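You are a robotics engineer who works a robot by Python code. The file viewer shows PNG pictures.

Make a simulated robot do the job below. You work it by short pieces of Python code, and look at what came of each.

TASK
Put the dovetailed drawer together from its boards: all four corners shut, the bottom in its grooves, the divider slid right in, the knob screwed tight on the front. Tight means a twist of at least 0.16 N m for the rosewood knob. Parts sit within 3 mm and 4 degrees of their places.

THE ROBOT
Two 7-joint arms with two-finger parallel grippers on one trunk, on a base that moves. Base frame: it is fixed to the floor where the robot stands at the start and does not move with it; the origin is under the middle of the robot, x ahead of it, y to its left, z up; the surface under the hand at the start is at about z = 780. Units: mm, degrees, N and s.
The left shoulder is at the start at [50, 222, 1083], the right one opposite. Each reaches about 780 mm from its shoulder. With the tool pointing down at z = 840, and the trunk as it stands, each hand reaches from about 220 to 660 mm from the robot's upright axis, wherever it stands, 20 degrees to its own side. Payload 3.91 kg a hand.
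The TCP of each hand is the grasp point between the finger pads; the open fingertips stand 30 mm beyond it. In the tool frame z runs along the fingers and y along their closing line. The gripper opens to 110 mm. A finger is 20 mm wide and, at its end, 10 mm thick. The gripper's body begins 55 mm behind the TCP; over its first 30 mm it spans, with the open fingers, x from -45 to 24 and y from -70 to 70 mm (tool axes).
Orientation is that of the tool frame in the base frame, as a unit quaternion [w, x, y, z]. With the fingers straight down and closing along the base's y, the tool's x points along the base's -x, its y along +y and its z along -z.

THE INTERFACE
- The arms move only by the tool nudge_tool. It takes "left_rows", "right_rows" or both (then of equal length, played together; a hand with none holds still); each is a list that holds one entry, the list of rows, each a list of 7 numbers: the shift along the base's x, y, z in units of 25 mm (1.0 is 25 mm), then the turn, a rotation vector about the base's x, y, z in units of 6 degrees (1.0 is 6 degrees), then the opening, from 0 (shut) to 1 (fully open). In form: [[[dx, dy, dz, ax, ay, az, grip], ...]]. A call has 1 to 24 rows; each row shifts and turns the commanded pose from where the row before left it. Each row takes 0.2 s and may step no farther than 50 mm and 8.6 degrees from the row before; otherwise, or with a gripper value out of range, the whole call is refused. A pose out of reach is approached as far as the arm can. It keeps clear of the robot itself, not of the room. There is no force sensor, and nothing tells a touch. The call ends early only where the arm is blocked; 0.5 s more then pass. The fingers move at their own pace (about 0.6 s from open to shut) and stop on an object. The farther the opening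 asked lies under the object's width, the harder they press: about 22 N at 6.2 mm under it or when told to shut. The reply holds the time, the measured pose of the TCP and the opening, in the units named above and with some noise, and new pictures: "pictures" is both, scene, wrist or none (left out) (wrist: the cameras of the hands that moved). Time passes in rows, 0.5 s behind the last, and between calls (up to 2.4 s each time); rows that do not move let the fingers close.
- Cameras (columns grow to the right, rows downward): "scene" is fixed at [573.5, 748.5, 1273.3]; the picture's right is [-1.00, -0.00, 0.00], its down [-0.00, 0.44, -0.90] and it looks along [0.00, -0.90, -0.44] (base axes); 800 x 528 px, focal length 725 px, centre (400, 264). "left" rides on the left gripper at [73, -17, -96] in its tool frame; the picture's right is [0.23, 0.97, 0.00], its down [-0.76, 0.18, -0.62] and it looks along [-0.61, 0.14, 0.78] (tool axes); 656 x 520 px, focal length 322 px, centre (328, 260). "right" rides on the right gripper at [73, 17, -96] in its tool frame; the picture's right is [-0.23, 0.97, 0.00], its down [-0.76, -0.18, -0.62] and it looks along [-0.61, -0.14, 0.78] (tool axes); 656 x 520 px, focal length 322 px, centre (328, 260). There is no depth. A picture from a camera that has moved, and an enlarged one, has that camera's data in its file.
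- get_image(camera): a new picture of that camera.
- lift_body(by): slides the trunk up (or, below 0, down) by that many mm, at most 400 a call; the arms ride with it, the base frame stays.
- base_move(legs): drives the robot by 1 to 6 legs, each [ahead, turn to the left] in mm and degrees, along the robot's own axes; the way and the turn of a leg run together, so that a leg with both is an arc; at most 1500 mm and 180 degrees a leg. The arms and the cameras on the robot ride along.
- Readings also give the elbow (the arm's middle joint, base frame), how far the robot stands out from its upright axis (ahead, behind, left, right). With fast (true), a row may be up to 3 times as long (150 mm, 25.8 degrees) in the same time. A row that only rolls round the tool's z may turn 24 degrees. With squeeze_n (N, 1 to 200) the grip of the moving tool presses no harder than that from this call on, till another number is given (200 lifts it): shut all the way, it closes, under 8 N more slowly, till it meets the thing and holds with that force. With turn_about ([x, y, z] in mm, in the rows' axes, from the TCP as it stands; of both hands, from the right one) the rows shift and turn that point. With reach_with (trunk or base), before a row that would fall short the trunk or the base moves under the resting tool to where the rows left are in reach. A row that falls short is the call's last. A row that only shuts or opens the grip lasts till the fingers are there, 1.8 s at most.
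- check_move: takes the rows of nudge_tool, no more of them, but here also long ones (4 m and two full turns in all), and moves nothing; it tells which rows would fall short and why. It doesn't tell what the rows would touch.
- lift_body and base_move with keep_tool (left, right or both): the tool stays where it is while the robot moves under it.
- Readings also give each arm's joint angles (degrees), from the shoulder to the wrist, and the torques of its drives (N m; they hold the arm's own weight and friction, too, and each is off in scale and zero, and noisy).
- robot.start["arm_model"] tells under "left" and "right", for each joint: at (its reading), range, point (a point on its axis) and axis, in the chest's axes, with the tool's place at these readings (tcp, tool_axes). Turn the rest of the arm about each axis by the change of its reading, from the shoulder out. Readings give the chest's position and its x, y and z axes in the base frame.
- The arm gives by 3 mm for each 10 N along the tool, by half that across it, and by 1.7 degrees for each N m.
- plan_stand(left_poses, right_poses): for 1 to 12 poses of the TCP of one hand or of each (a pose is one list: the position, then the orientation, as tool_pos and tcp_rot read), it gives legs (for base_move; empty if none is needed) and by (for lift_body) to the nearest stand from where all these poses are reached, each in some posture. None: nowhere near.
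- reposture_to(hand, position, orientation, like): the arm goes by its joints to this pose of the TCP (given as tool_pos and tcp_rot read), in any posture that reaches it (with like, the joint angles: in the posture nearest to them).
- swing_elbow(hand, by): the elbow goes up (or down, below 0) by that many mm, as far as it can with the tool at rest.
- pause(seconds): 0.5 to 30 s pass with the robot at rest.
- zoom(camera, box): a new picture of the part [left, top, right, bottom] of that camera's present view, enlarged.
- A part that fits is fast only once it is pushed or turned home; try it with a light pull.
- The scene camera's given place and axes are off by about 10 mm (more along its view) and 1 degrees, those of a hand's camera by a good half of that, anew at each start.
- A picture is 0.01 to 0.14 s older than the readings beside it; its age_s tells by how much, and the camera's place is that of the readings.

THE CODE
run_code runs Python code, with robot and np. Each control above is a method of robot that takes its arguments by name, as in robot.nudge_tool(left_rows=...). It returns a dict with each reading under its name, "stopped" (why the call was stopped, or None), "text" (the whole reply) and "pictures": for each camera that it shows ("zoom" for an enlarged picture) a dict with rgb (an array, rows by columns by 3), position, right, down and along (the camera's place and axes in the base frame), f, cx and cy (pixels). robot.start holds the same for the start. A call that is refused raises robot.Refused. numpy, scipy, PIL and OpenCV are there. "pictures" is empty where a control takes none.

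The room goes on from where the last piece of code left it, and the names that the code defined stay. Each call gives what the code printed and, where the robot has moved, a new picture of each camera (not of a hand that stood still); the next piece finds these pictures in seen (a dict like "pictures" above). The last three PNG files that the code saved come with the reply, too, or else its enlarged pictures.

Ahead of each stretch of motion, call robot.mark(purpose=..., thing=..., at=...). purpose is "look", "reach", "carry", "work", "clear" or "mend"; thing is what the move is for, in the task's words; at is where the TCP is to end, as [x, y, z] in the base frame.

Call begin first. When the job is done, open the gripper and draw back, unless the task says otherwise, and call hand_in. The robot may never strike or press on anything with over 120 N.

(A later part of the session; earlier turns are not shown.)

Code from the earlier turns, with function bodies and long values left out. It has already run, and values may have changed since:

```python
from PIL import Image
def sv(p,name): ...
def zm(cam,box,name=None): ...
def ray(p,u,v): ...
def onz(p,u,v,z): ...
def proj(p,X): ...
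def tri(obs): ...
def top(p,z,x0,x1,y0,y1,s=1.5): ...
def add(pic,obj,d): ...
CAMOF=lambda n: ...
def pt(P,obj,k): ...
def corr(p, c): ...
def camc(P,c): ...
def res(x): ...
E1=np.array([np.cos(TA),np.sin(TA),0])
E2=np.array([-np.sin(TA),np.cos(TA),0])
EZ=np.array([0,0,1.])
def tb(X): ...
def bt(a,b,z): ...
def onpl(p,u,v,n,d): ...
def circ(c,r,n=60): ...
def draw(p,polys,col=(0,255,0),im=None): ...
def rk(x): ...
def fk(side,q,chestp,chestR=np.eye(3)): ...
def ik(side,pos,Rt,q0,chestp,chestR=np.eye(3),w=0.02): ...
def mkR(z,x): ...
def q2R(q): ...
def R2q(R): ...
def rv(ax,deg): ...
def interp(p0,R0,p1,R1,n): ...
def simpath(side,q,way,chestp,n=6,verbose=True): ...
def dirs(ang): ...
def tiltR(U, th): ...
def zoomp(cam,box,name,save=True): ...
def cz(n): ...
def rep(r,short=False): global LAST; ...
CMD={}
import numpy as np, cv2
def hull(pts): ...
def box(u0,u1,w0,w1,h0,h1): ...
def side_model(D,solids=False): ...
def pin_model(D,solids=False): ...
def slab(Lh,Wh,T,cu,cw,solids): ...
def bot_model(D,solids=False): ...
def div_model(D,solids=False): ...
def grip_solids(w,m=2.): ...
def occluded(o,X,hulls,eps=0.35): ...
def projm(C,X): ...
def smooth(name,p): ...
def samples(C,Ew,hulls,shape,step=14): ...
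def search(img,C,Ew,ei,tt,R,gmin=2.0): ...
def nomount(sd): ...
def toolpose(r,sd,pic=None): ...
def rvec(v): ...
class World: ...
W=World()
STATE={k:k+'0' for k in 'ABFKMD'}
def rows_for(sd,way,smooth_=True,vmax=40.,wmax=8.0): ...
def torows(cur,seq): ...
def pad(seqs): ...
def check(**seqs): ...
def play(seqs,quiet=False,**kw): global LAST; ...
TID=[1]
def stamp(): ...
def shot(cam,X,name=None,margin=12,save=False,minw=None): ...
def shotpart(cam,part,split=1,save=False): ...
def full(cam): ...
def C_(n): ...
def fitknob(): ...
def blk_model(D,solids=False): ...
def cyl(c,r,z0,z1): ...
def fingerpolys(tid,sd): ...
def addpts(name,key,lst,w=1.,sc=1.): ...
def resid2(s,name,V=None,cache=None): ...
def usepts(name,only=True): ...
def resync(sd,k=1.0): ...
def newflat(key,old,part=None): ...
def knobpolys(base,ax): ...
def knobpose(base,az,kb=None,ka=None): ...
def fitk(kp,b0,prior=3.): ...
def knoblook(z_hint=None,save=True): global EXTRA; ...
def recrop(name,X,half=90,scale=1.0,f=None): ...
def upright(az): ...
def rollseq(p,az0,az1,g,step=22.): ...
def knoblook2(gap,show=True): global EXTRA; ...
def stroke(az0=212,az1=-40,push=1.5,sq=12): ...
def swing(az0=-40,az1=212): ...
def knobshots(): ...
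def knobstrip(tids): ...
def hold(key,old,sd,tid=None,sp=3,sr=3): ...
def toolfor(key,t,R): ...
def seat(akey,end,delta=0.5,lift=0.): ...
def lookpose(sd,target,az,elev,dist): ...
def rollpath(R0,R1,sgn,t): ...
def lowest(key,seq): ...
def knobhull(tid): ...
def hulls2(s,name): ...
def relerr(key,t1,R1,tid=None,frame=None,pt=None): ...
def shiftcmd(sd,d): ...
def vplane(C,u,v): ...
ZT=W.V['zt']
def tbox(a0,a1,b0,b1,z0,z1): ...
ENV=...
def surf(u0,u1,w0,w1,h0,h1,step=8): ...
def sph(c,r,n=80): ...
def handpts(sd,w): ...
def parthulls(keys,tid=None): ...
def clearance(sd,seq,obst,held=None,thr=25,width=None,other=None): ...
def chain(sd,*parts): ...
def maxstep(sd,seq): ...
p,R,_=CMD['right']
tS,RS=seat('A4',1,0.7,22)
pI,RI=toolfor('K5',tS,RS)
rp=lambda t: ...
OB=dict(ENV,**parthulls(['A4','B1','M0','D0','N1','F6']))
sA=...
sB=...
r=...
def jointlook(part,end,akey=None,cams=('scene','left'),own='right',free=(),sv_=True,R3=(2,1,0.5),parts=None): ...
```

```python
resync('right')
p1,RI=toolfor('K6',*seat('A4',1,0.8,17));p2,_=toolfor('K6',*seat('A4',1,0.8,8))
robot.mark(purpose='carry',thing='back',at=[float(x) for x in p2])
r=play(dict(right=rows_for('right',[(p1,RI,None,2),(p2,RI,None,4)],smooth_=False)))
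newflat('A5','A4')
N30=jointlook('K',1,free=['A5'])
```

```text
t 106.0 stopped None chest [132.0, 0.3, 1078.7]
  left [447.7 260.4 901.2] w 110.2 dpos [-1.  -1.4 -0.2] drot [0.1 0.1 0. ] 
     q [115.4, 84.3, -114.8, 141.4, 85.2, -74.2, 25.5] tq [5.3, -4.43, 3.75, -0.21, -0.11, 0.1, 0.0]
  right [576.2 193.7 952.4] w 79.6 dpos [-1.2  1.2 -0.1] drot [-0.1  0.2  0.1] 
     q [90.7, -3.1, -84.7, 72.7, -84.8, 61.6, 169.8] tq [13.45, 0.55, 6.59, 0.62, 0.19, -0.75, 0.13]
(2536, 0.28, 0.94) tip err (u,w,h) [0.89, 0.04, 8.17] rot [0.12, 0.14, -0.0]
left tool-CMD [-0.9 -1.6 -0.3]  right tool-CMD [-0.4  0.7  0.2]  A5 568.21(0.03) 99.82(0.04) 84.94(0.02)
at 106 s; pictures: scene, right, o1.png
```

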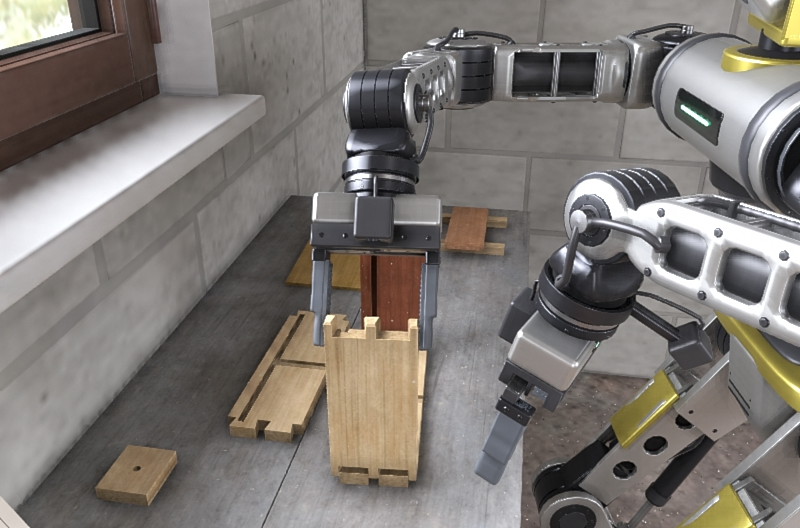

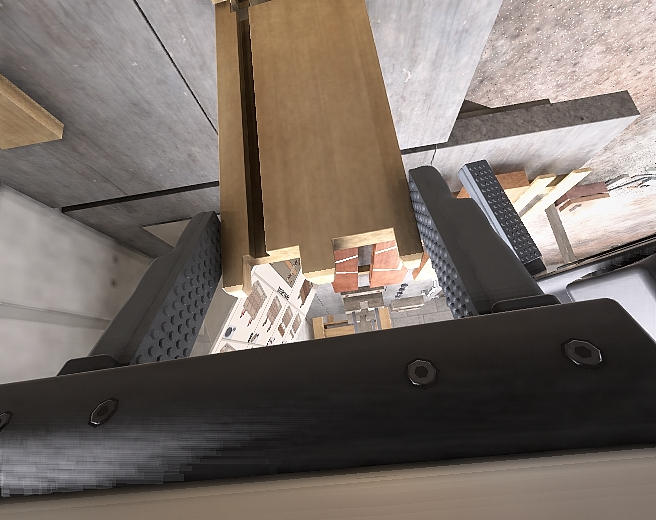

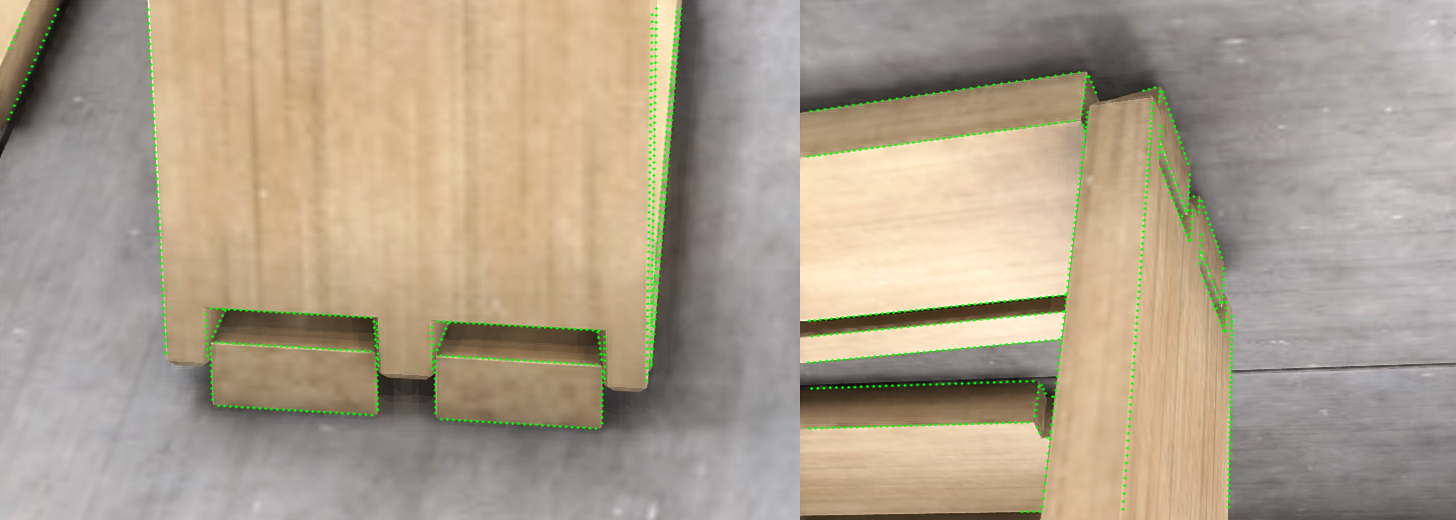

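```python
resync('right')
p2,RI=toolfor('K6',*seat('A5',1,0.6,-3.0));p3,_=toolfor('K6',*seat('A5',1,0.6,-0.6))
robot.mark(purpose='work',thing='back',at=[float(x) for x in p3])
r=play(dict(right=chain('right',('w',[(p2,RI,None,3)]),[(p2,RI,0),(p3,RI,0)])))
newflat('A6','A5')
N31=jointlook('K',1,free=['A6'])
```

```text
t 107.6 stopped None chest [131.8, 0.3, 1078.7]
  left [447.6 260.4 901.1] w 110.2 dpos [-1.1 -1.4 -0.3] drot [0.1 0.1 0. ] 
     q [115.4, 84.3, -114.8, 141.4, 85.2, -74.2, 25.5] tq [5.44, -4.55, 3.89, -0.28, 0.0, 0.06, 0.0]
  right [575.8 191.1 945.3] w 79.6 dpos [-0.7 -1.1  1.4] drot [ 0.3 -0.  -0.1] 
     q [89.9, -2.6, -85.3, 73.6, -85.5, 60.6, 170.0] tq [12.2, 0.11, 5.64, 0.18, 0.25, -0.16, 0.1]
(2509, 0.33, 0.93) tip err (u,w,h) [0.02, 0.23, 0.09] rot [0.04, -0.16, -0.01]
left tool-CMD [-1.1 -1.6 -0.3]  right tool-CMD [-0.2 -0.6  0.6]  A6 568.21(0.03) 99.81(0.04) 84.94(0.02)
at 108 s; pictures: scene, right, o1.png
```

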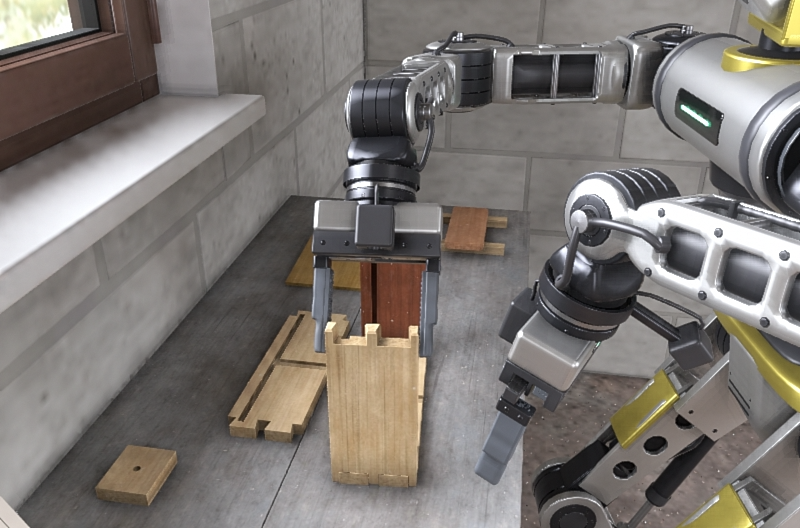

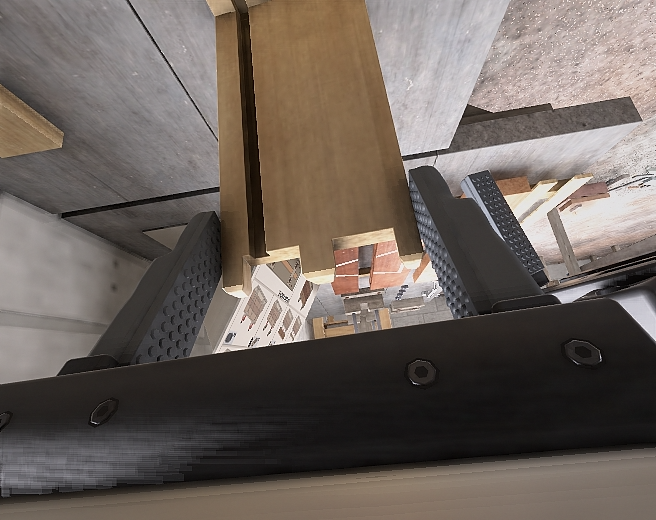

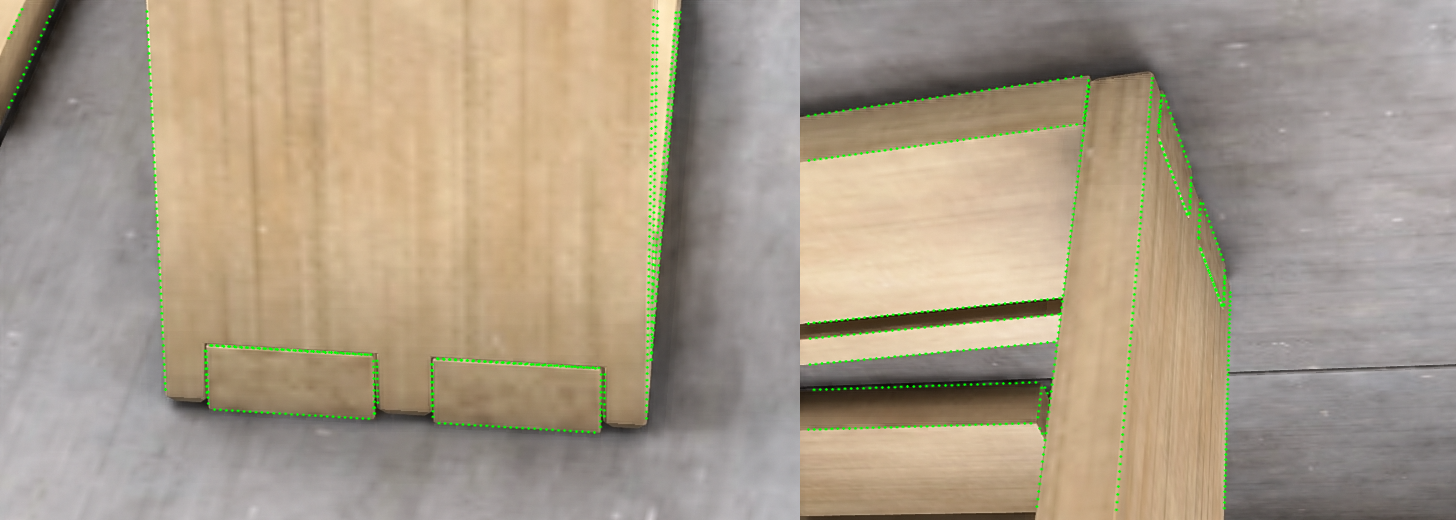

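```python
tid=TID[0]
W.free('K7',*W.get('K6',tid));
for R_ in (3,):
    pass
tM,RM=W.get('M0');V=W.V
MU=RM[:,0]*[1,1,0];MU/=np.linalg.norm(MU);MX=np.cross(MU,EZ)
endM=tM-RM[:,0]*V['BL'];farM=tM+RM[:,0]*V['BL'];print(tb(endM),tb(farM),V['BL'],V['BW'],V['BT'])
TS=23;ts=np.radians(TS);RSc=mkR(MU*np.cos(ts)-EZ*np.sin(ts),MX)
def scoop(db,h,w):
    Pt=np.array([endM[0],endM[1],ZT+h])+MU*db;return Pt-30*RSc[:,2]-w/2*RSc[:,1]
p,R,_=CMD['right']
s0=[(p,R,86),(p,R,104)]
s1=chain('right',s0,('w',[(p+EZ*62-E2*18,R,104,2),(bt(555,120,1030),rollpath(R,RSc,-1,0.2),None,4),(bt(600,-100,1005),rollpath(R,RSc,-1,0.65),None,6),(scoop(-12,70,96),RSc,96,6),(scoop(-10,32,96),RSc,96,2)]))
OB=dict(ENV,**parthulls(['A6','B1','M0','D0','N1','F6','K7']))
clearance('right',s1,OB,other=[CMD['left']],thr=30);print(maxstep('right',s1))
s2=chain('right',s1,('w',[(scoop(-4,16,96),RSc,96,2),(scoop(18,11.2,96),RSc,96,3)]))[len(s1):]
keep=CMD['right'];CMD['right']=s1[-1];clearance('right',s2,OB,thr=20);CMD['right']=keep
check(right=s1+s2);
```

```text
[ 662.1 -275.5  799.9] [662.3 -54.6 779.7] 110.91202460683236 75.85838870543022 4.758665132822792
right {('fing', 'K7'): (2.8, 1), ('fing', 'F6'): (25.8, 11), ('fing', 'M0'): (11.0, 24), ('fing', 'bat2'): (12.8, 24), ('fing', 'table'): (22.8, 24)}
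(24, np.float64(39.4), np.float64(6.9))
right {('fing', 'bat2'): (3.8, 4), ('fing', 'M0'): (2.1, 6), ('fing', 'table'): (2.0, 7), ('body', 'bat2'): (16.6, 7)}
31 rows: every row is in reach
at 108 s; pictures: scene
```

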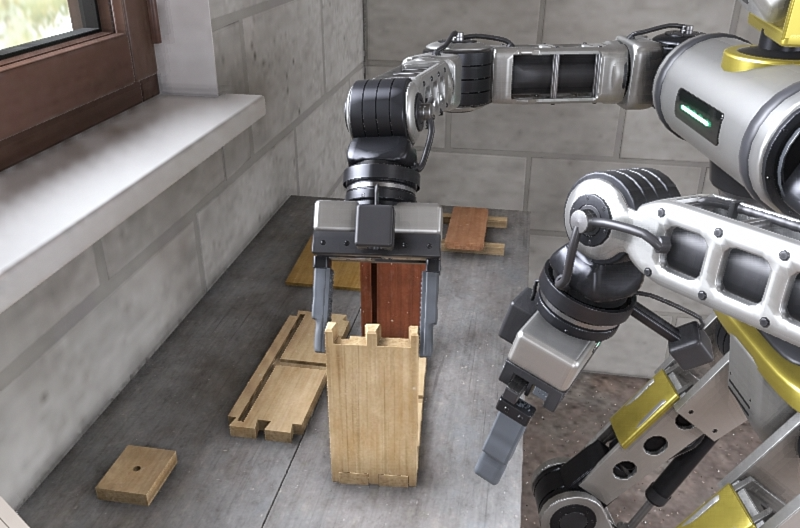

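```python
s1=chain('right',s0,('w',[(p+EZ*70-E2*18,R,104,2),(bt(555,125,1048),rollpath(R,RSc,-1,0.2),None,4),(bt(600,-95,1015),rollpath(R,RSc,-1,0.65),None,6),(scoop(-12,72,96),RSc,96,6),(scoop(-10,34,96),RSc,96,2)]))
print(maxstep('right',s1))
robot.mark(purpose='reach',thing='bottom',at=[float(x) for x in scoop(18,11.2,96)])
r=play(dict(right=s1));STATE['K']='K7'
W.free('F7',*W.get('F6'));STATE['F']='F7'
W.free('M1',*W.get('M0'));STATE['M']='M1'
newflat('A7','A6');tid=stamp()
N32=shotpart('right','M',2)+shotpart('scene','M',2)+shotpart('scene','K',2)+shotpart('scene','F',2)+shotpart('left','K',2)+shotpart('left','A',2)+shotpart('left','F')+shotpart('scene','A',2)+shotpart('right','D')+shotpart('right','F')
for Rmm in (2,1,0.5):
    W.measure(N32,0,'AFKMD',Rmm=Rmm);o=W.solve(N32,['A7','K7','F7','M1',f'n{tid}left',f'n{tid}right'],it=1)
def standing():
    tA,RA=W.get(STATE['A'])
    for k,e in (('F',-1),('K',1)):
        tS,RS=seat(STATE['A'],e,0.4,0);a=relerr(STATE[k],tS,RS,frame=RA,pt=[-84*e,0,7]);b=relerr(STATE[k],tS,RS,frame=RA,pt=[84*e,0,7])
        print(k,'foot',np.round(a[0],2).tolist(),'top',np.round(b[0],2).tolist(),'rot',np.round(a[1],2).tolist())
print(o);standing();W.rep(['M1','A7',f'n{tid}right']);print(W.tool(tid,'right')[0]-CMD['right'][0])
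n=full('right');W.show(n,'o1.png');
```

```text
(24, np.float64(39.5), np.float64(6.9))
t 113.3 stopped None chest [132.5, 0.3, 1081.2]
  left [447.8 260.5 901.5] w 110.2 dpos [-0.9 -1.3  0.1] drot [0.1 0.1 0. ] 
     q [115.1, 84.3, -115.1, 141.4, 84.7, -73.9, 25.5] tq [5.16, -4.89, 3.75, -0.25, -0.1, 0.08, 0.01]
  right [ 597.1 -411.3  868.9] w 96.6 dpos [-1.7 -3.3 -0.2] drot [-0.   0.6  0.1] 
     q [48.5, 63.1, -49.0, 51.5, -39.3, 92.9, -10.1] tq [9.52, 7.22, 4.72, 1.91, 0.87, 0.05, 0.09]
(3492, 0.27, 0.92)
F foot [-0.65, 0.08, 0.14] top [0.16, 0.28, 0.14] rot [-0.07, 0.28, 0.24]
K foot [-0.02, 0.22, 0.17] top [0.3, 0.31, 0.17] rot [-0.03, 0.11, 0.1]
M1 0.47(0.22) 0.18(0.11) 0.35(0.13) 0.05(0.06) -0.05(0.03) 0.02(0.06)
A7 568.20(0.03) 99.82(0.06) 84.94(0.02)
n32right 1.34(0.21) 0.26(0.30) 0.29(0.26) 0.02(0.03) 0.03(0.04) -0.06(0.02)

[ 0.2 -1.6 -0.5]
at 113 s; pictures: scene, right, o1.png
```

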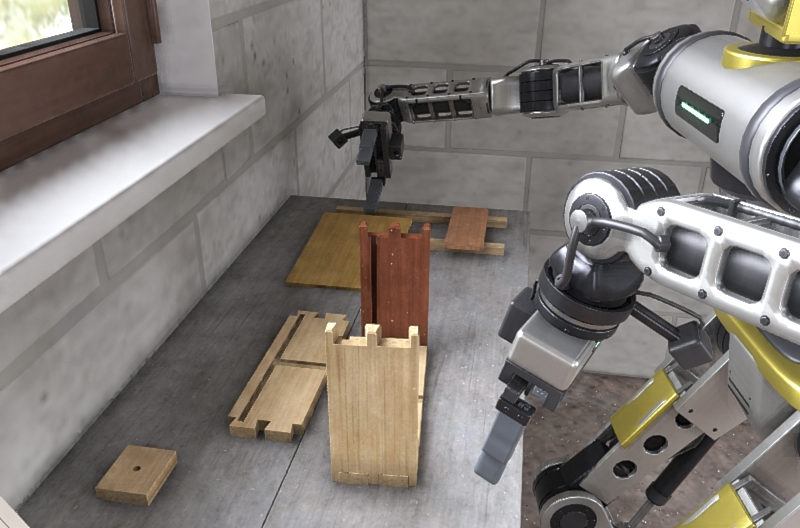

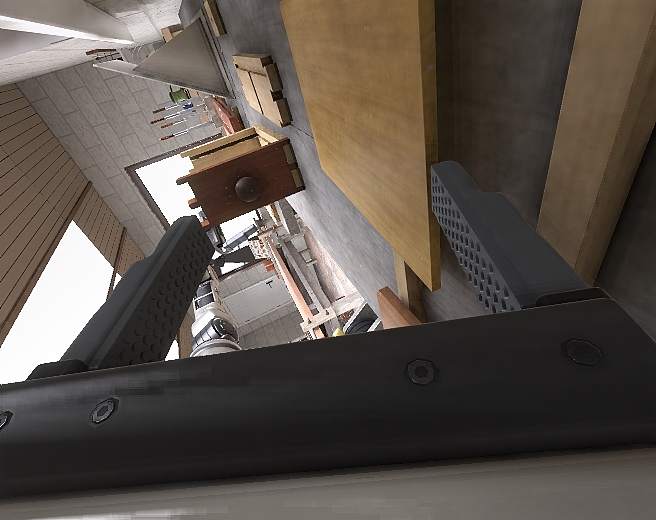

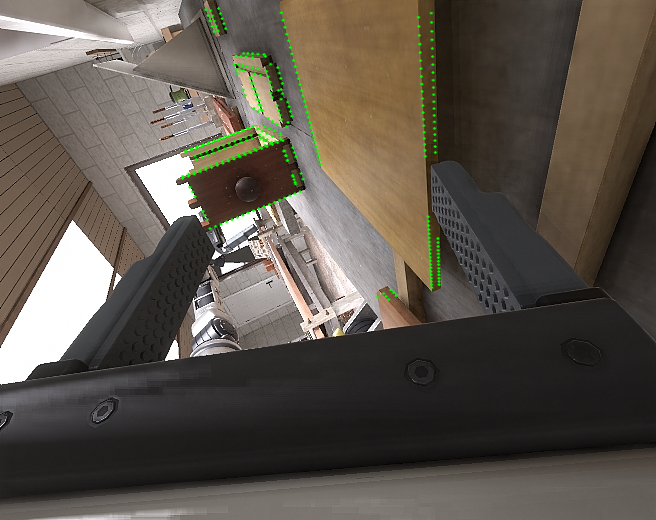

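```python
tM,RM=W.get('M1')
ne=[shot('right',np.array(box(-115,-95,-75,-20,-20,8))@RM.T+tM,'Me'),shot('right',np.array(box(-115,-95,30,78,-10,8))@RM.T+tM,'Me2'),shot('scene',np.array(box(95,115,-78,-30,-3,8))@RM.T+tM,'Me'),shot('scene',np.array(box(95,115,20,78,-3,8))@RM.T+tM,'Me2')]
top_=tM+RM[:,2]*W.V['BT'];W.par('BT',6.1,1);W.free('M1',top_-RM[:,2]*6.1,RM)
NM=[n for n in N32 if '_M' in n]+ne
for Rmm in (0.8,0.5,0.4):
    W.measure(NM,0,'M',Rmm=Rmm);o=W.solve(N32+ne,['M1','BT','BL','BW','n32right'],it=1)
W.rep(['M1','BT','BL','BW','n32right'])
Image.fromarray(np.hstack([W.show(n) for n in ne[:2]])).save('o1.png');Image.fromarray(np.hstack([W.show(n) for n in ne[2:]])).save('o2.png')
tM,RM=W.get('M1');print(tb(tM-RM[:,0]*W.V['BL'])-[0,0,ZT],tb(tM+RM[:,0]*W.V['BL'])-[0,0,ZT])
C=W.cam('r32_full');print([tb(onz(C,u,v,ZT+14)) for u,v in ((582,0),(545,200),(640,80),(596,230))])
```

```text
M1 -0.42(0.23) -0.04(0.11) 0.24(0.14) 0.02(0.04) -0.03(0.03) -0.04(0.06)
BT 5.83(0.04); BL 110.75(0.11); BW 75.85(0.11); n32right 1.28(0.21) 0.34(0.34) 0.01(0.27) 0.06(0.04) 0.02(0.04) -0.06(0.02)

[ 662.  -275.4   19.7] [662.2 -54.7  -0.1]
[array([ 715.2, -320.9,  793.2]), array([ 663. , -321.8,  793.2]), array([ 699.6, -337.6,  793.2]), array([ 660.1, -338.8,  793.2])]
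at 113 s; pictures: o1.png, o2.png
```

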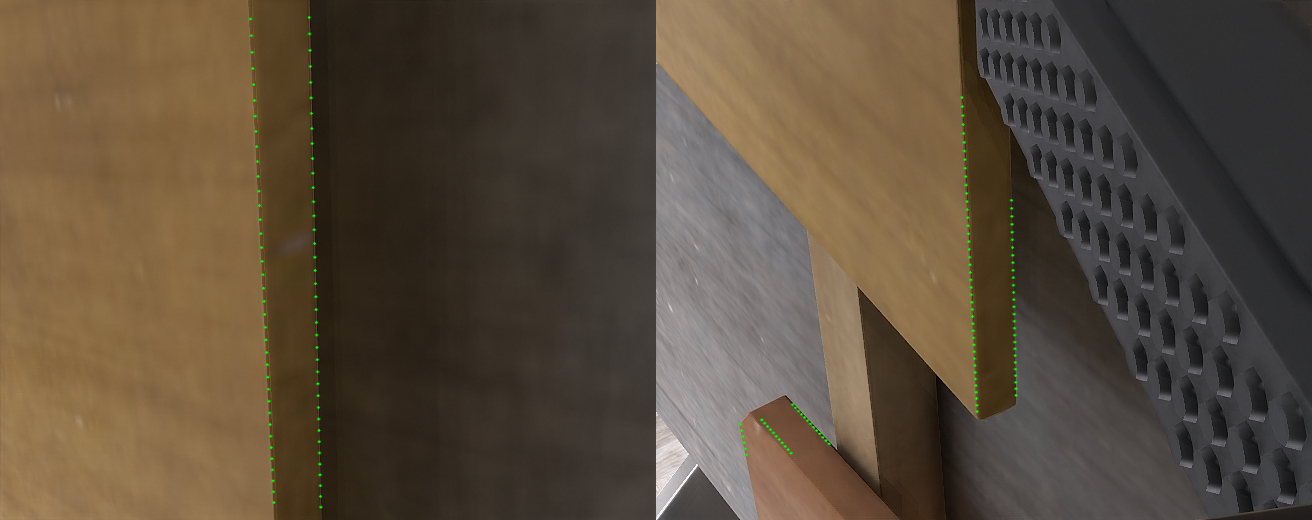

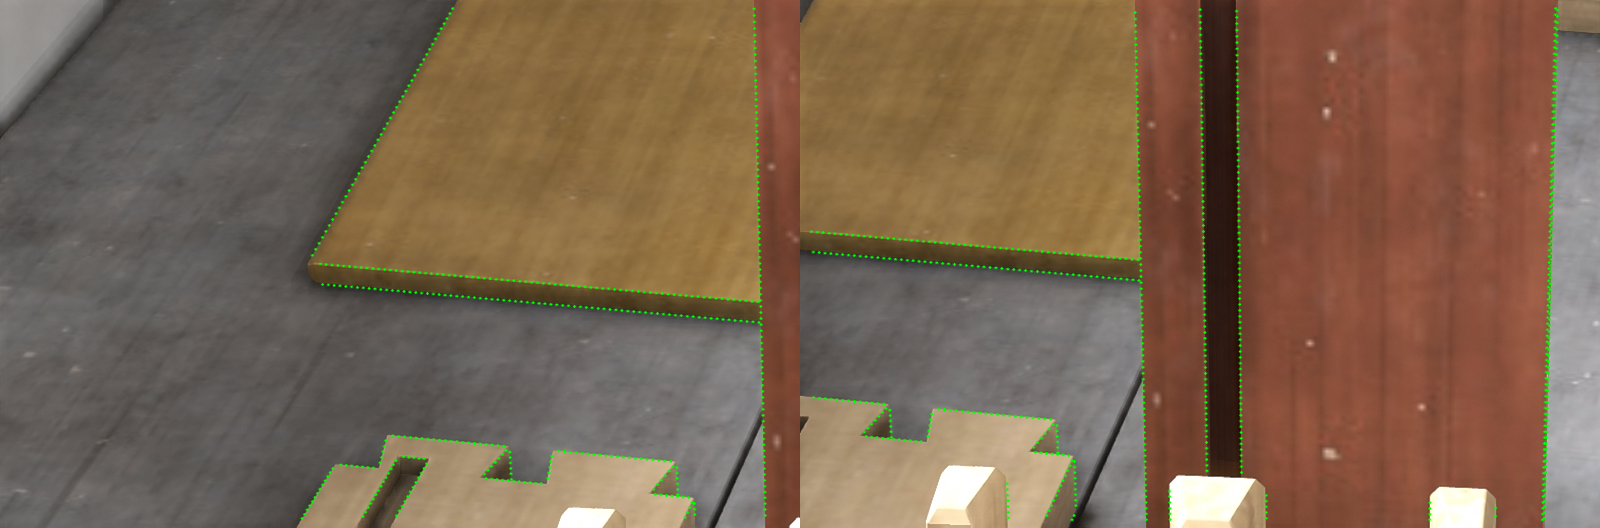

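```python
resync('right',0.8)
s2=chain('right',('w',[(scoop(-5,15.5,96),RSc,96,2)]),('w',[(scoop(19,10.7,96),RSc,96,3)]))
robot.mark(purpose='reach',thing='bottom',at=[float(x) for x in s2[-1][0]])
r=play(dict(right=s2));W.free('M2',*W.get('M1'));STATE['M']='M2';tid=stamp()
N33=shotpart('right','M',2)+shotpart('scene','M',2)+shotpart('right','F')+shotpart('right','B')
for Rmm in (2,1,0.5):
    W.measure(N33,0,'FMB',Rmm=Rmm);o=W.solve(N33,['M2',f'n{tid}right'],it=1)
W.rep(['M2',f'n{tid}right']);p,R=W.tool(tid,'right');print(p-CMD['right'][0],tb(p+30*R[:,2]+48*R[:,1])-[0,0,ZT])
shot('right',np.array(box(-15,15,30,70,-20,40))@R.T+p,'tip',save=True);
```

```text
t 115.6 stopped None chest [132.5, 0.3, 1081.2]
  left [447.8 260.4 901.5] w 110.2 dpos [-0.9 -1.4  0.1] drot [0.1 0.1 0. ] 
     q [115.1, 84.2, -115.1, 141.4, 84.7, -73.9, 25.5] tq [5.32, -4.51, 3.8, -0.24, -0.11, 0.1, 0.0]
  right [ 603.4 -378.   847.2] w 96.6 dpos [-0.6  1.5  1.4] drot [-0.1  0.2  0.1] 
     q [45.0, 61.9, -49.1, 56.5, -39.0, 86.6, -10.4] tq [8.91, 7.78, 5.05, 1.59, 1.0, 0.12, 0.02]
M2 0.07(0.15) 0.04(0.10) 0.05(0.08) -0.01(0.06) -0.01(0.02) -0.00(0.07)
n33right 0.63(0.22) -0.51(0.23) -0.10(0.18) 0.05(0.03) 0.01(0.03) 0.02(0.03)

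[0.4 1.  0.9] [ 662.3 -255.4   11.6]
at 116 s; pictures: scene, right, r33_tip.png
```

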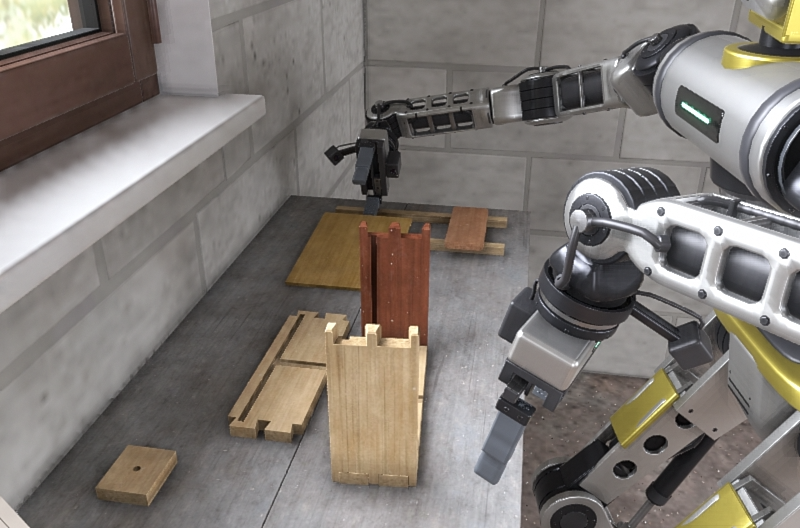

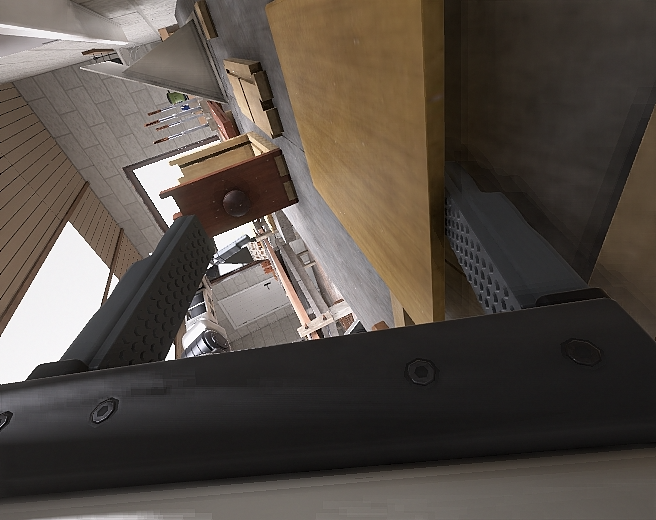

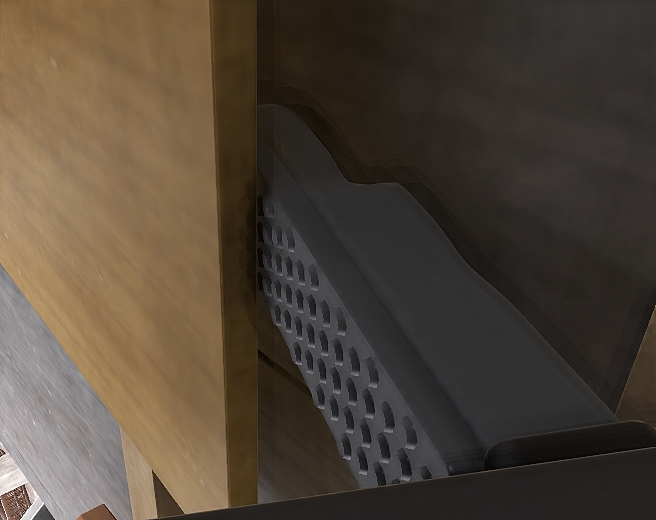

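```python
resync('right',0.7)
tM,RM=W.get('M2');farM=tM+RM[:,0]*W.V['BL'];farM[2]=ZT
def arc(t):
    ph=np.radians(5.15+(23-5.15)*t);c=farM+221.5*(-MU*np.cos(ph)+EZ*np.sin(ph));w=96+(5.8-96)*t
    return c+(21.5+3*t-30)*RSc[:,2]-w/2*RSc[:,1],RSc,w
s=[arc(t) for t in (0.06,0.2,0.38,0.56,0.74,0.88,0.97)]
s+=[(arc(1)[0],RSc,4),(arc(1)[0],RSc,0)]
print([tb(x[0]) for x in s])
robot.mark(purpose='reach',thing='bottom',at=[float(x) for x in s[-1][0]])
r=play(dict(right=s))
Rl=np.array([[0,0,1.],[-1,0,0],[0,-1,0]]).T
W.free('M3',np.array([0,2.9,30-24+W.V['BL']]),Rl,'right',8,3);STATE['M']='M3';tid=stamp()
print(np.round(W.get('M3',tid)[1].T,2),np.round(RM.T,2))
n=full('right');W.show(n,'o1.png');
```

```text
[array([ 662. , -264.8,  848.2]), array([ 662. , -265.7,  851.8]), array([ 662. , -266.1,  856.3]), array([ 662. , -265.9,  860.7]), array([ 662. , -265. ,  864.9]), array([ 662. , -263.8,  868. ]), array([ 662. , -262.8,  870. ]), array([ 662. , -262.5,  870.6]), array([ 662. , -262.5,  870.6])]
t 118.6 stopped None chest [132.6, 0.3, 1081.2]
  left [447.8 260.4 901.5] w 110.2 dpos [-0.9 -1.4  0.1] drot [0.1 0.1 0. ] 
     q [115.1, 84.2, -115.1, 141.4, 84.7, -73.9, 25.5] tq [5.36, -4.4, 3.87, -0.27, -0.14, 0.08, 0.02]
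  right [ 603.2 -375.5  871.7] w 5.4 dpos [-1.2  1.1  1.1] drot [ 0.2 -0.1  0. ] 
     q [46.0, 64.0, -48.3, 60.3, -38.3, 86.1, -7.1] tq [8.82, 6.78, 5.39, 1.82, 0.97, 0.09, -0.01]
[[ 0.2  0.9 -0.4]
 [-1.   0.2 -0. ]
 [ 0.1  0.4  0.9]] [[ 0.2  1.  -0.1]
 [-1.   0.2 -0. ]
 [ 0.   0.1  1. ]]
at 119 s; pictures: scene, right, o1.png
```

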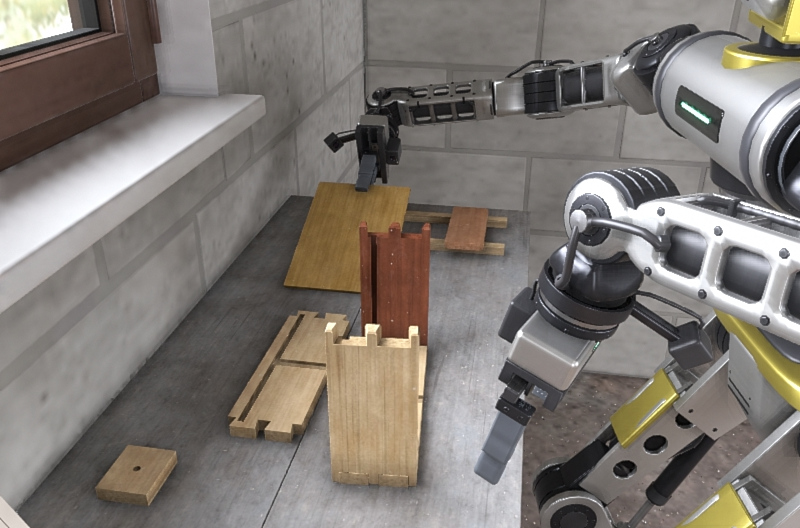

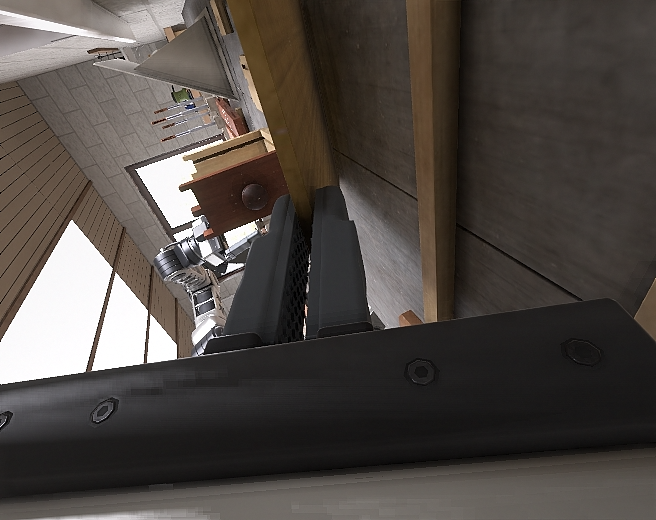

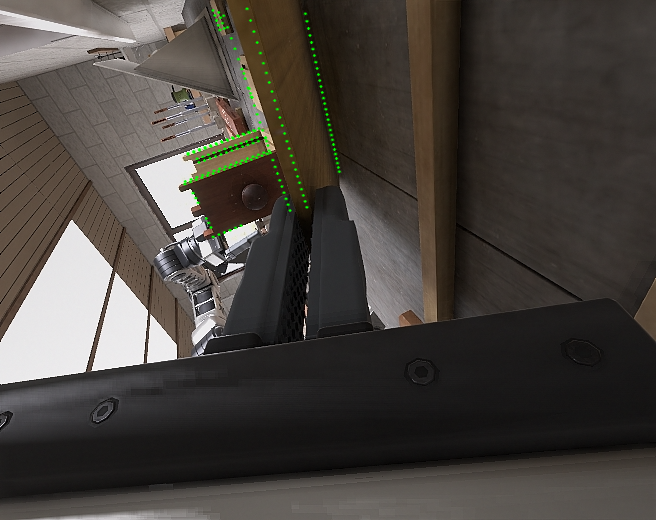

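```python
N34=shotpart('right','M',2)+shotpart('scene','M',2)+shotpart('right','F')
for Rmm in (4,2,1,0.5):
    W.measure(N34,0,'FM',Rmm=Rmm);o=W.solve(N34,['M3',f'n{tid}right'],it=1)
print(o);W.rep(['M3',f'n{tid}right'])
tA,RA=W.get('A7');AU,AW=RA[:,0],RA[:,1]
RMv=np.stack([AU,-EZ,np.cross(AU,-EZ)],1)     # panel upright
cH=bt(500,-15,1040);tH=cH-RMv[:,2]*W.V['BT']/2
pR,RR=toolfor('M3',tH,RMv)
RLv=mkR(-EZ,AU);pLg=cH+EZ*(W.V['BW']-0)
p,R,_=CMD['right']
sr=rows_for('right',[(p+EZ*45,rollpath(R,RR,0,0.1),None,2),((p+pR)/2+EZ*30,rollpath(R,RR,0,0.6),None,7),(pR,RR,None,6)])
pl,Rl_,_=CMD['left']
sl=rows_for('left',[(bt(410,260,1050),rollpath(Rl_,RLv,0,0.35),80,5),(bt(470,90,1165),rollpath(Rl_,RLv,0,0.85),50,7),(pLg+EZ*55,RLv,40,4)])
OB=dict(ENV,**parthulls(['A7','B1','D0','N1','F7','K7']))
clearance('right',sr,OB,held='M3',width=6,other=sl,thr=40);clearance('left',sl,OB,thr=40);print(maxstep('right',sr),maxstep('left',sl))
check(left=sl+[(pLg,RLv,40)],right=sr)
cI=tA+AW*(16-W.V['H']/2)+EZ*(9.1+W.V['BW'])
check(left=sl[::2]+[(pLg,RLv,40),(cI+EZ*(W.V['BW']+175),RLv,0),(cI+EZ*(W.V['BW']+80),RLv,0),(cI+EZ*(W.V['BW']),RLv,0)])
for cz_ in (1081,1180):
  q=simpath('left',LAST['left_joint angles'],[(i,s[0],s[1]) for i,s in enumerate(sl)][3::5]+[('grip',pLg,RLv),('over',cI+EZ*(W.V['BW']+175),RLv),('in',cI+EZ*W.V['BW'],RLv)],np.array([132,0,cz_]),n=3)
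```

```text
(656, 0.27, 0.93)
M3 3.15(0.36) 0.46(0.25) 0.99(0.12) 0.15(0.10) -0.97(0.04) 0.24(0.09)
n34right 0.88(0.29) -0.32(0.40) -0.24(0.28) 0.00(0.05) 0.01(0.05) -0.10(0.05)

right {('held', 'table'): (4.2, 1), ('held', 'bat1'): (39.8, 1), ('held', 'knob'): (23.5, 11), ('held', 'F7'): (6.2, 14), ('held', 'o_fing'): (24.6, 17)}
left {('fing', 'K7'): (39.0, 4)}
(17, np.float64(19.7), np.float64(6.7)) (18, np.float64(33.7), np.float64(4.6))
19 rows: every row is in reach
13 rows: every row is in reach
3 [ 126.   69. -105.  137.  105.  -84.   22.] err 0.0 0.0 worst 0.0 elbow [ 193.   536.6 1149. ]
8 [131.  39. -93. 115. 124. -92.   9.] err 0.0 0.0 worst 0.0 elbow [ 290.8  453.3 1239.7]
13 [ 131.    9.  -87.   81.  128. -102.  -10.] err 0.0 0.0 worst 0.0 elbow [ 354.1  317.4 1277.1]
grip [126.  -6. -90.  70. 125. -98. -16.] err 0.0 0.0 worst 0.0 elbow [ 382.7  243.6 1253.3]
over [ 122.   23.  -95.   77.  117. -104.  -39.] err 0.0 0.0 worst 0.0 elbow [ 359.3  389.3 1227.7]
in [ 107.   28. -103.   93.  104.  -84.  -32.] err 0.0 0.0 worst 0.0 elbow [ 375.2  418.2 1154.7]
3 [ 113.   70. -115.  141.   84.  -72.   25.] err 0.0 0.0 worst 0.0 elbow [ 201.3  540.5 1217.4]
8 [121.  41. -99. 126. 111. -81.  15.] err 0.0 0.0 worst 0.0 elbow [ 308.6  465.3 1300.4]
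13 [122.  12. -91.  97. 120. -91.  -3.] err 0.0 0.0 worst 0.0 elbow [ 378.2  338.3 1336. ]
grip [116.  -4. -94.  83. 117. -88. -10.] err 0.0 0.0 worst 0.0 elbow [ 408.5  258.9 1308.4]
over [114.  27. -99.  89. 111. -92. -34.] err 0.0 0.0 worst 0.0 elbow [ 367.2  411.5 1286.5]
in [  97.   27. -109.   93.   96.  -74.  -31.] err 0.0 0.0 worst 0.0 elbow [ 386.8  415.4 1207.7]
at 119 s; pictures: scene, 516_zoom.png, 517_zoom.png, 518_zoom.png
```

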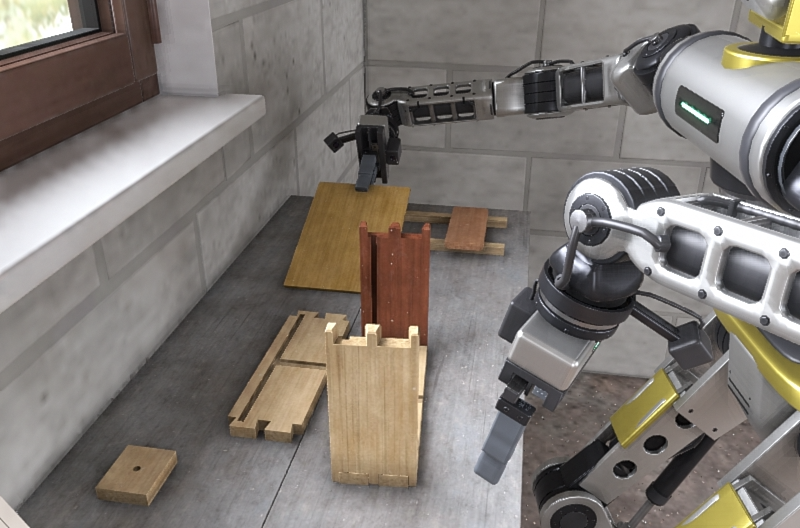

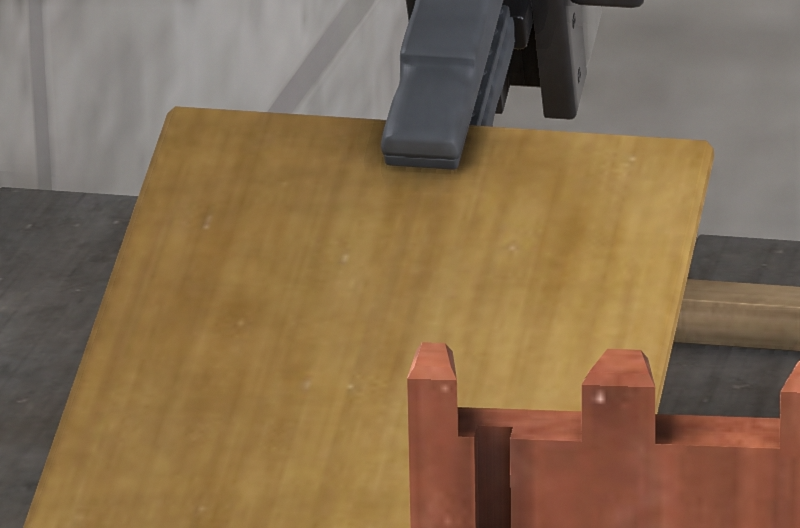

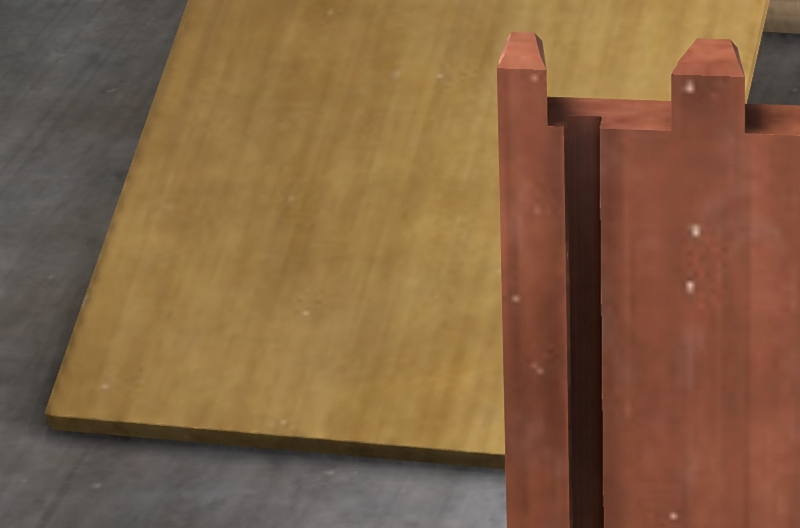

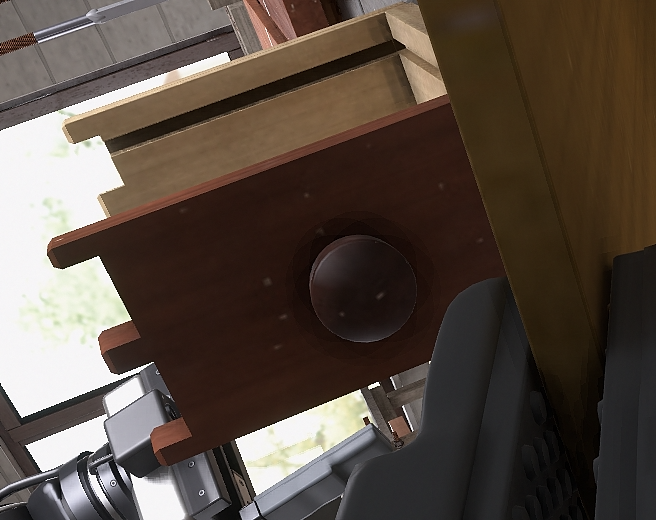

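```python
resync('right',0.6);resync('left',0.7)
cH=bt(500,-58,1035);tH=cH-RMv[:,2]*W.V['BT']/2
pR,RR=toolfor('M3',tH,RMv);pLg=cH+EZ*W.V['BW']
p,R,_=CMD['right']
sr=rows_for('right',[(p+EZ*45,rollpath(R,RR,0,0.1),None,3),((p+pR)/2+EZ*35-E2*15,rollpath(R,RR,0,0.6),None,7),(pR,RR,None,6)])
pl,Rl_,_=CMD['left']
sl=rows_for('left',[(bt(400,260,1050),rollpath(Rl_,RLv,0,0.35),80,5),(bt(460,70,1170),rollpath(Rl_,RLv,0,0.85),50,7),(pLg+EZ*60,RLv,40,5)])
clearance('right',sr,OB,held='M3',width=6,other=sl,thr=40);clearance('left',sl,OB,thr=40)
c=check(left=sl+[(pLg,RLv,40)],right=sr)
if 'every row' in c['text']:
    robot.mark(purpose='carry',thing='bottom',at=[float(x) for x in pR])
    r=play(dict(left=sl,right=sr));hold('M4','M3','right',sr=5);tid=stamp()
    N35=shotpart('right','M',2)+shotpart('scene','M',2)+shotpart('left','M',2)+shotpart('left','D')+shotpart('left','F')+shotpart('right','F')+shotpart('right','K')
    n=full('left');W.show(n,'o1.png');W.show(shotpart('scene','M')[0],'o2.png')
```

```text
right {('held', 'table'): (4.3, 1), ('held', 'F7'): (22.5, 18), ('held', 'o_fing'): (29.9, 18)}
left {}
20 rows: every row is in reach
t 123.4 stopped None chest [132.3, 0.5, 1078.7]
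  left [ 481.9 -145.5 1171.4] w 39.8 dpos [0.3 1.  0.6] drot [-0.2  0.   0. ] 
     q [132.1, -18.4, -87.6, 47.4, 128.1, -107.3, -22.3] tq [9.63, 7.1, 2.83, -3.34, 0.05, -0.15, 0.04]
  right [ 469.8 -266.  1033.6] w 5.4 dpos [-0.2 -0.2 -1.4] drot [ 0.1  0.1 -0.2] 
     q [28.7, 98.8, -43.8, 113.0, 9.0, 67.5, -108.2] tq [4.55, 8.16, 5.96, 0.52, 1.24, 0.31, 0.01]
M4 in tool [ -0.5   1.9 119.9] [[-0.004, -0.017, 1.0], [-1.0, -0.003, -0.004], [0.003, -1.0, -0.017]]
at 123 s; pictures: scene, right, left, o1.png, o2.png
```

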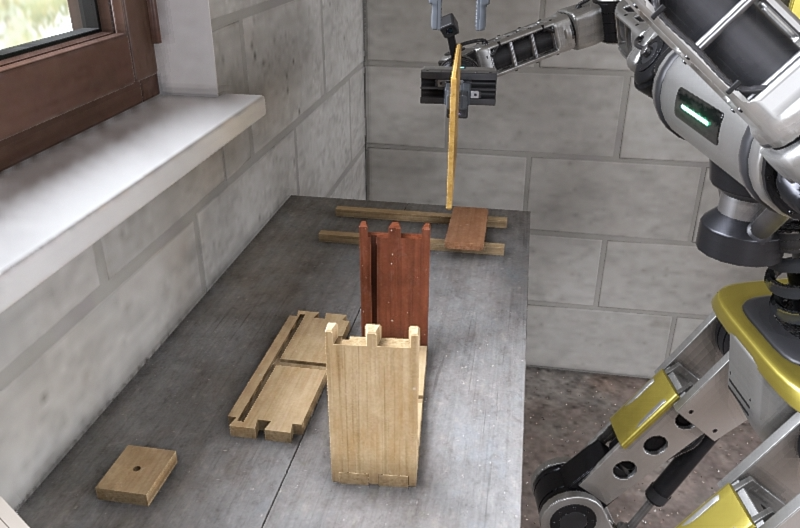

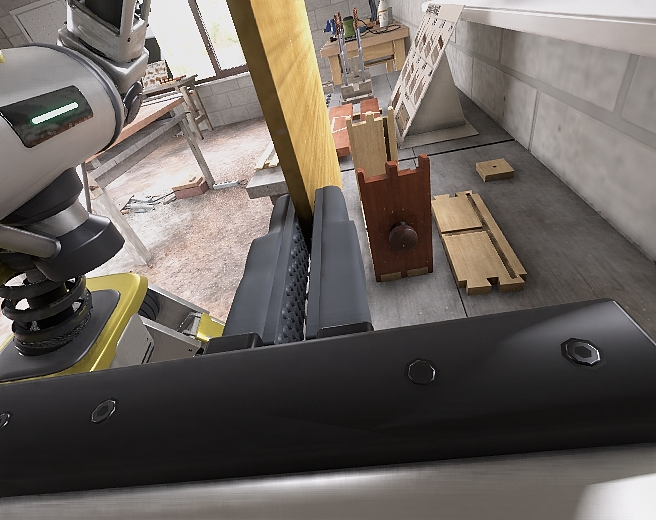

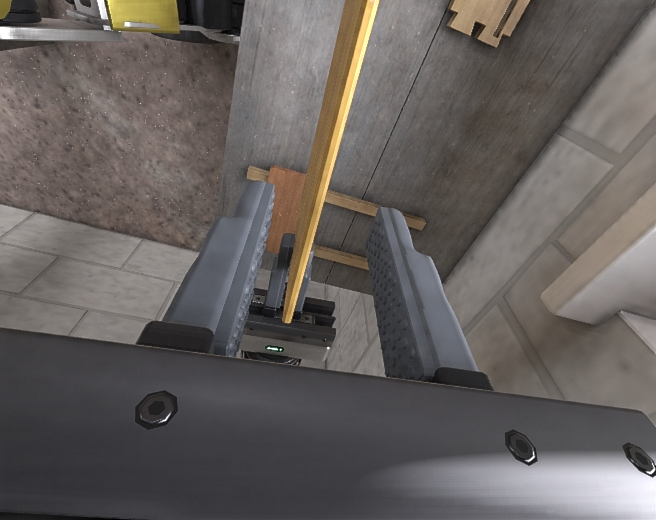

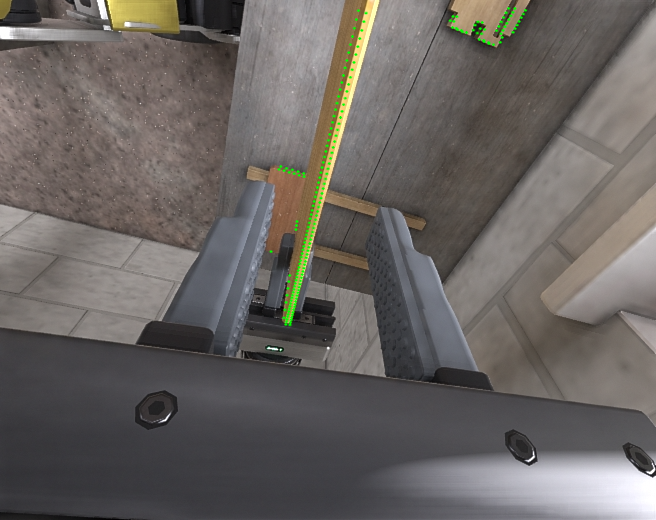

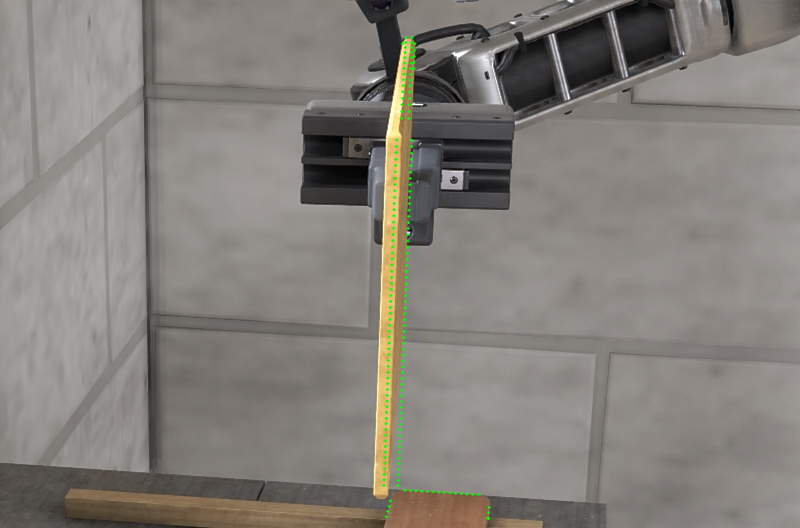

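```python
W.free('M4',np.array([-0.5,2.9,119.9]),Rl,'right',3,2)
N35+=shotpart('left','B')+shotpart('right','B')+shotpart('right','A')
for Rmm in (2,1,0.6,0.4):
    W.measure(N35,0,'FMKB',Rmm=Rmm);o=W.solve(N35,['M4','n35right','n35left','Bch'],it=1)
print(o);W.rep(['M4','n35right','n35left','Bch'])
t,R=W.get('M4',35);print(relerr('M4',tH,RMv,frame=RMv));print(W.tool(35,'left')[0]-CMD['left'][0])
Image.fromarray(np.hstack([W.show(n) for n in ('l35_M0','r35_M1')])).save('o1.png');W.show('s35_M1','o2.png');
```

```text
(1958, 0.17, 0.99)
M4 3.26(0.73) -3.51(1.26) -0.49(0.10) 0.02(0.07) 0.17(0.03) -0.23(0.39)
n35right 0.73(0.10) -0.08(0.20) -0.60(0.18) 0.04(0.03) 0.05(0.02) 0.11(0.02)
n35left 0.70(0.13) 0.48(0.31) 0.11(0.41) 0.06(0.05) -0.07(0.03) 0.02(0.04)
Bch 0.91(0.03); 
(array([ 2.9, -1.5, -2.2]), array([-0. ,  1.1, -0.6]))
[1.3 1.7 0.8]
at 123 s; pictures: o1.png, o2.png
```

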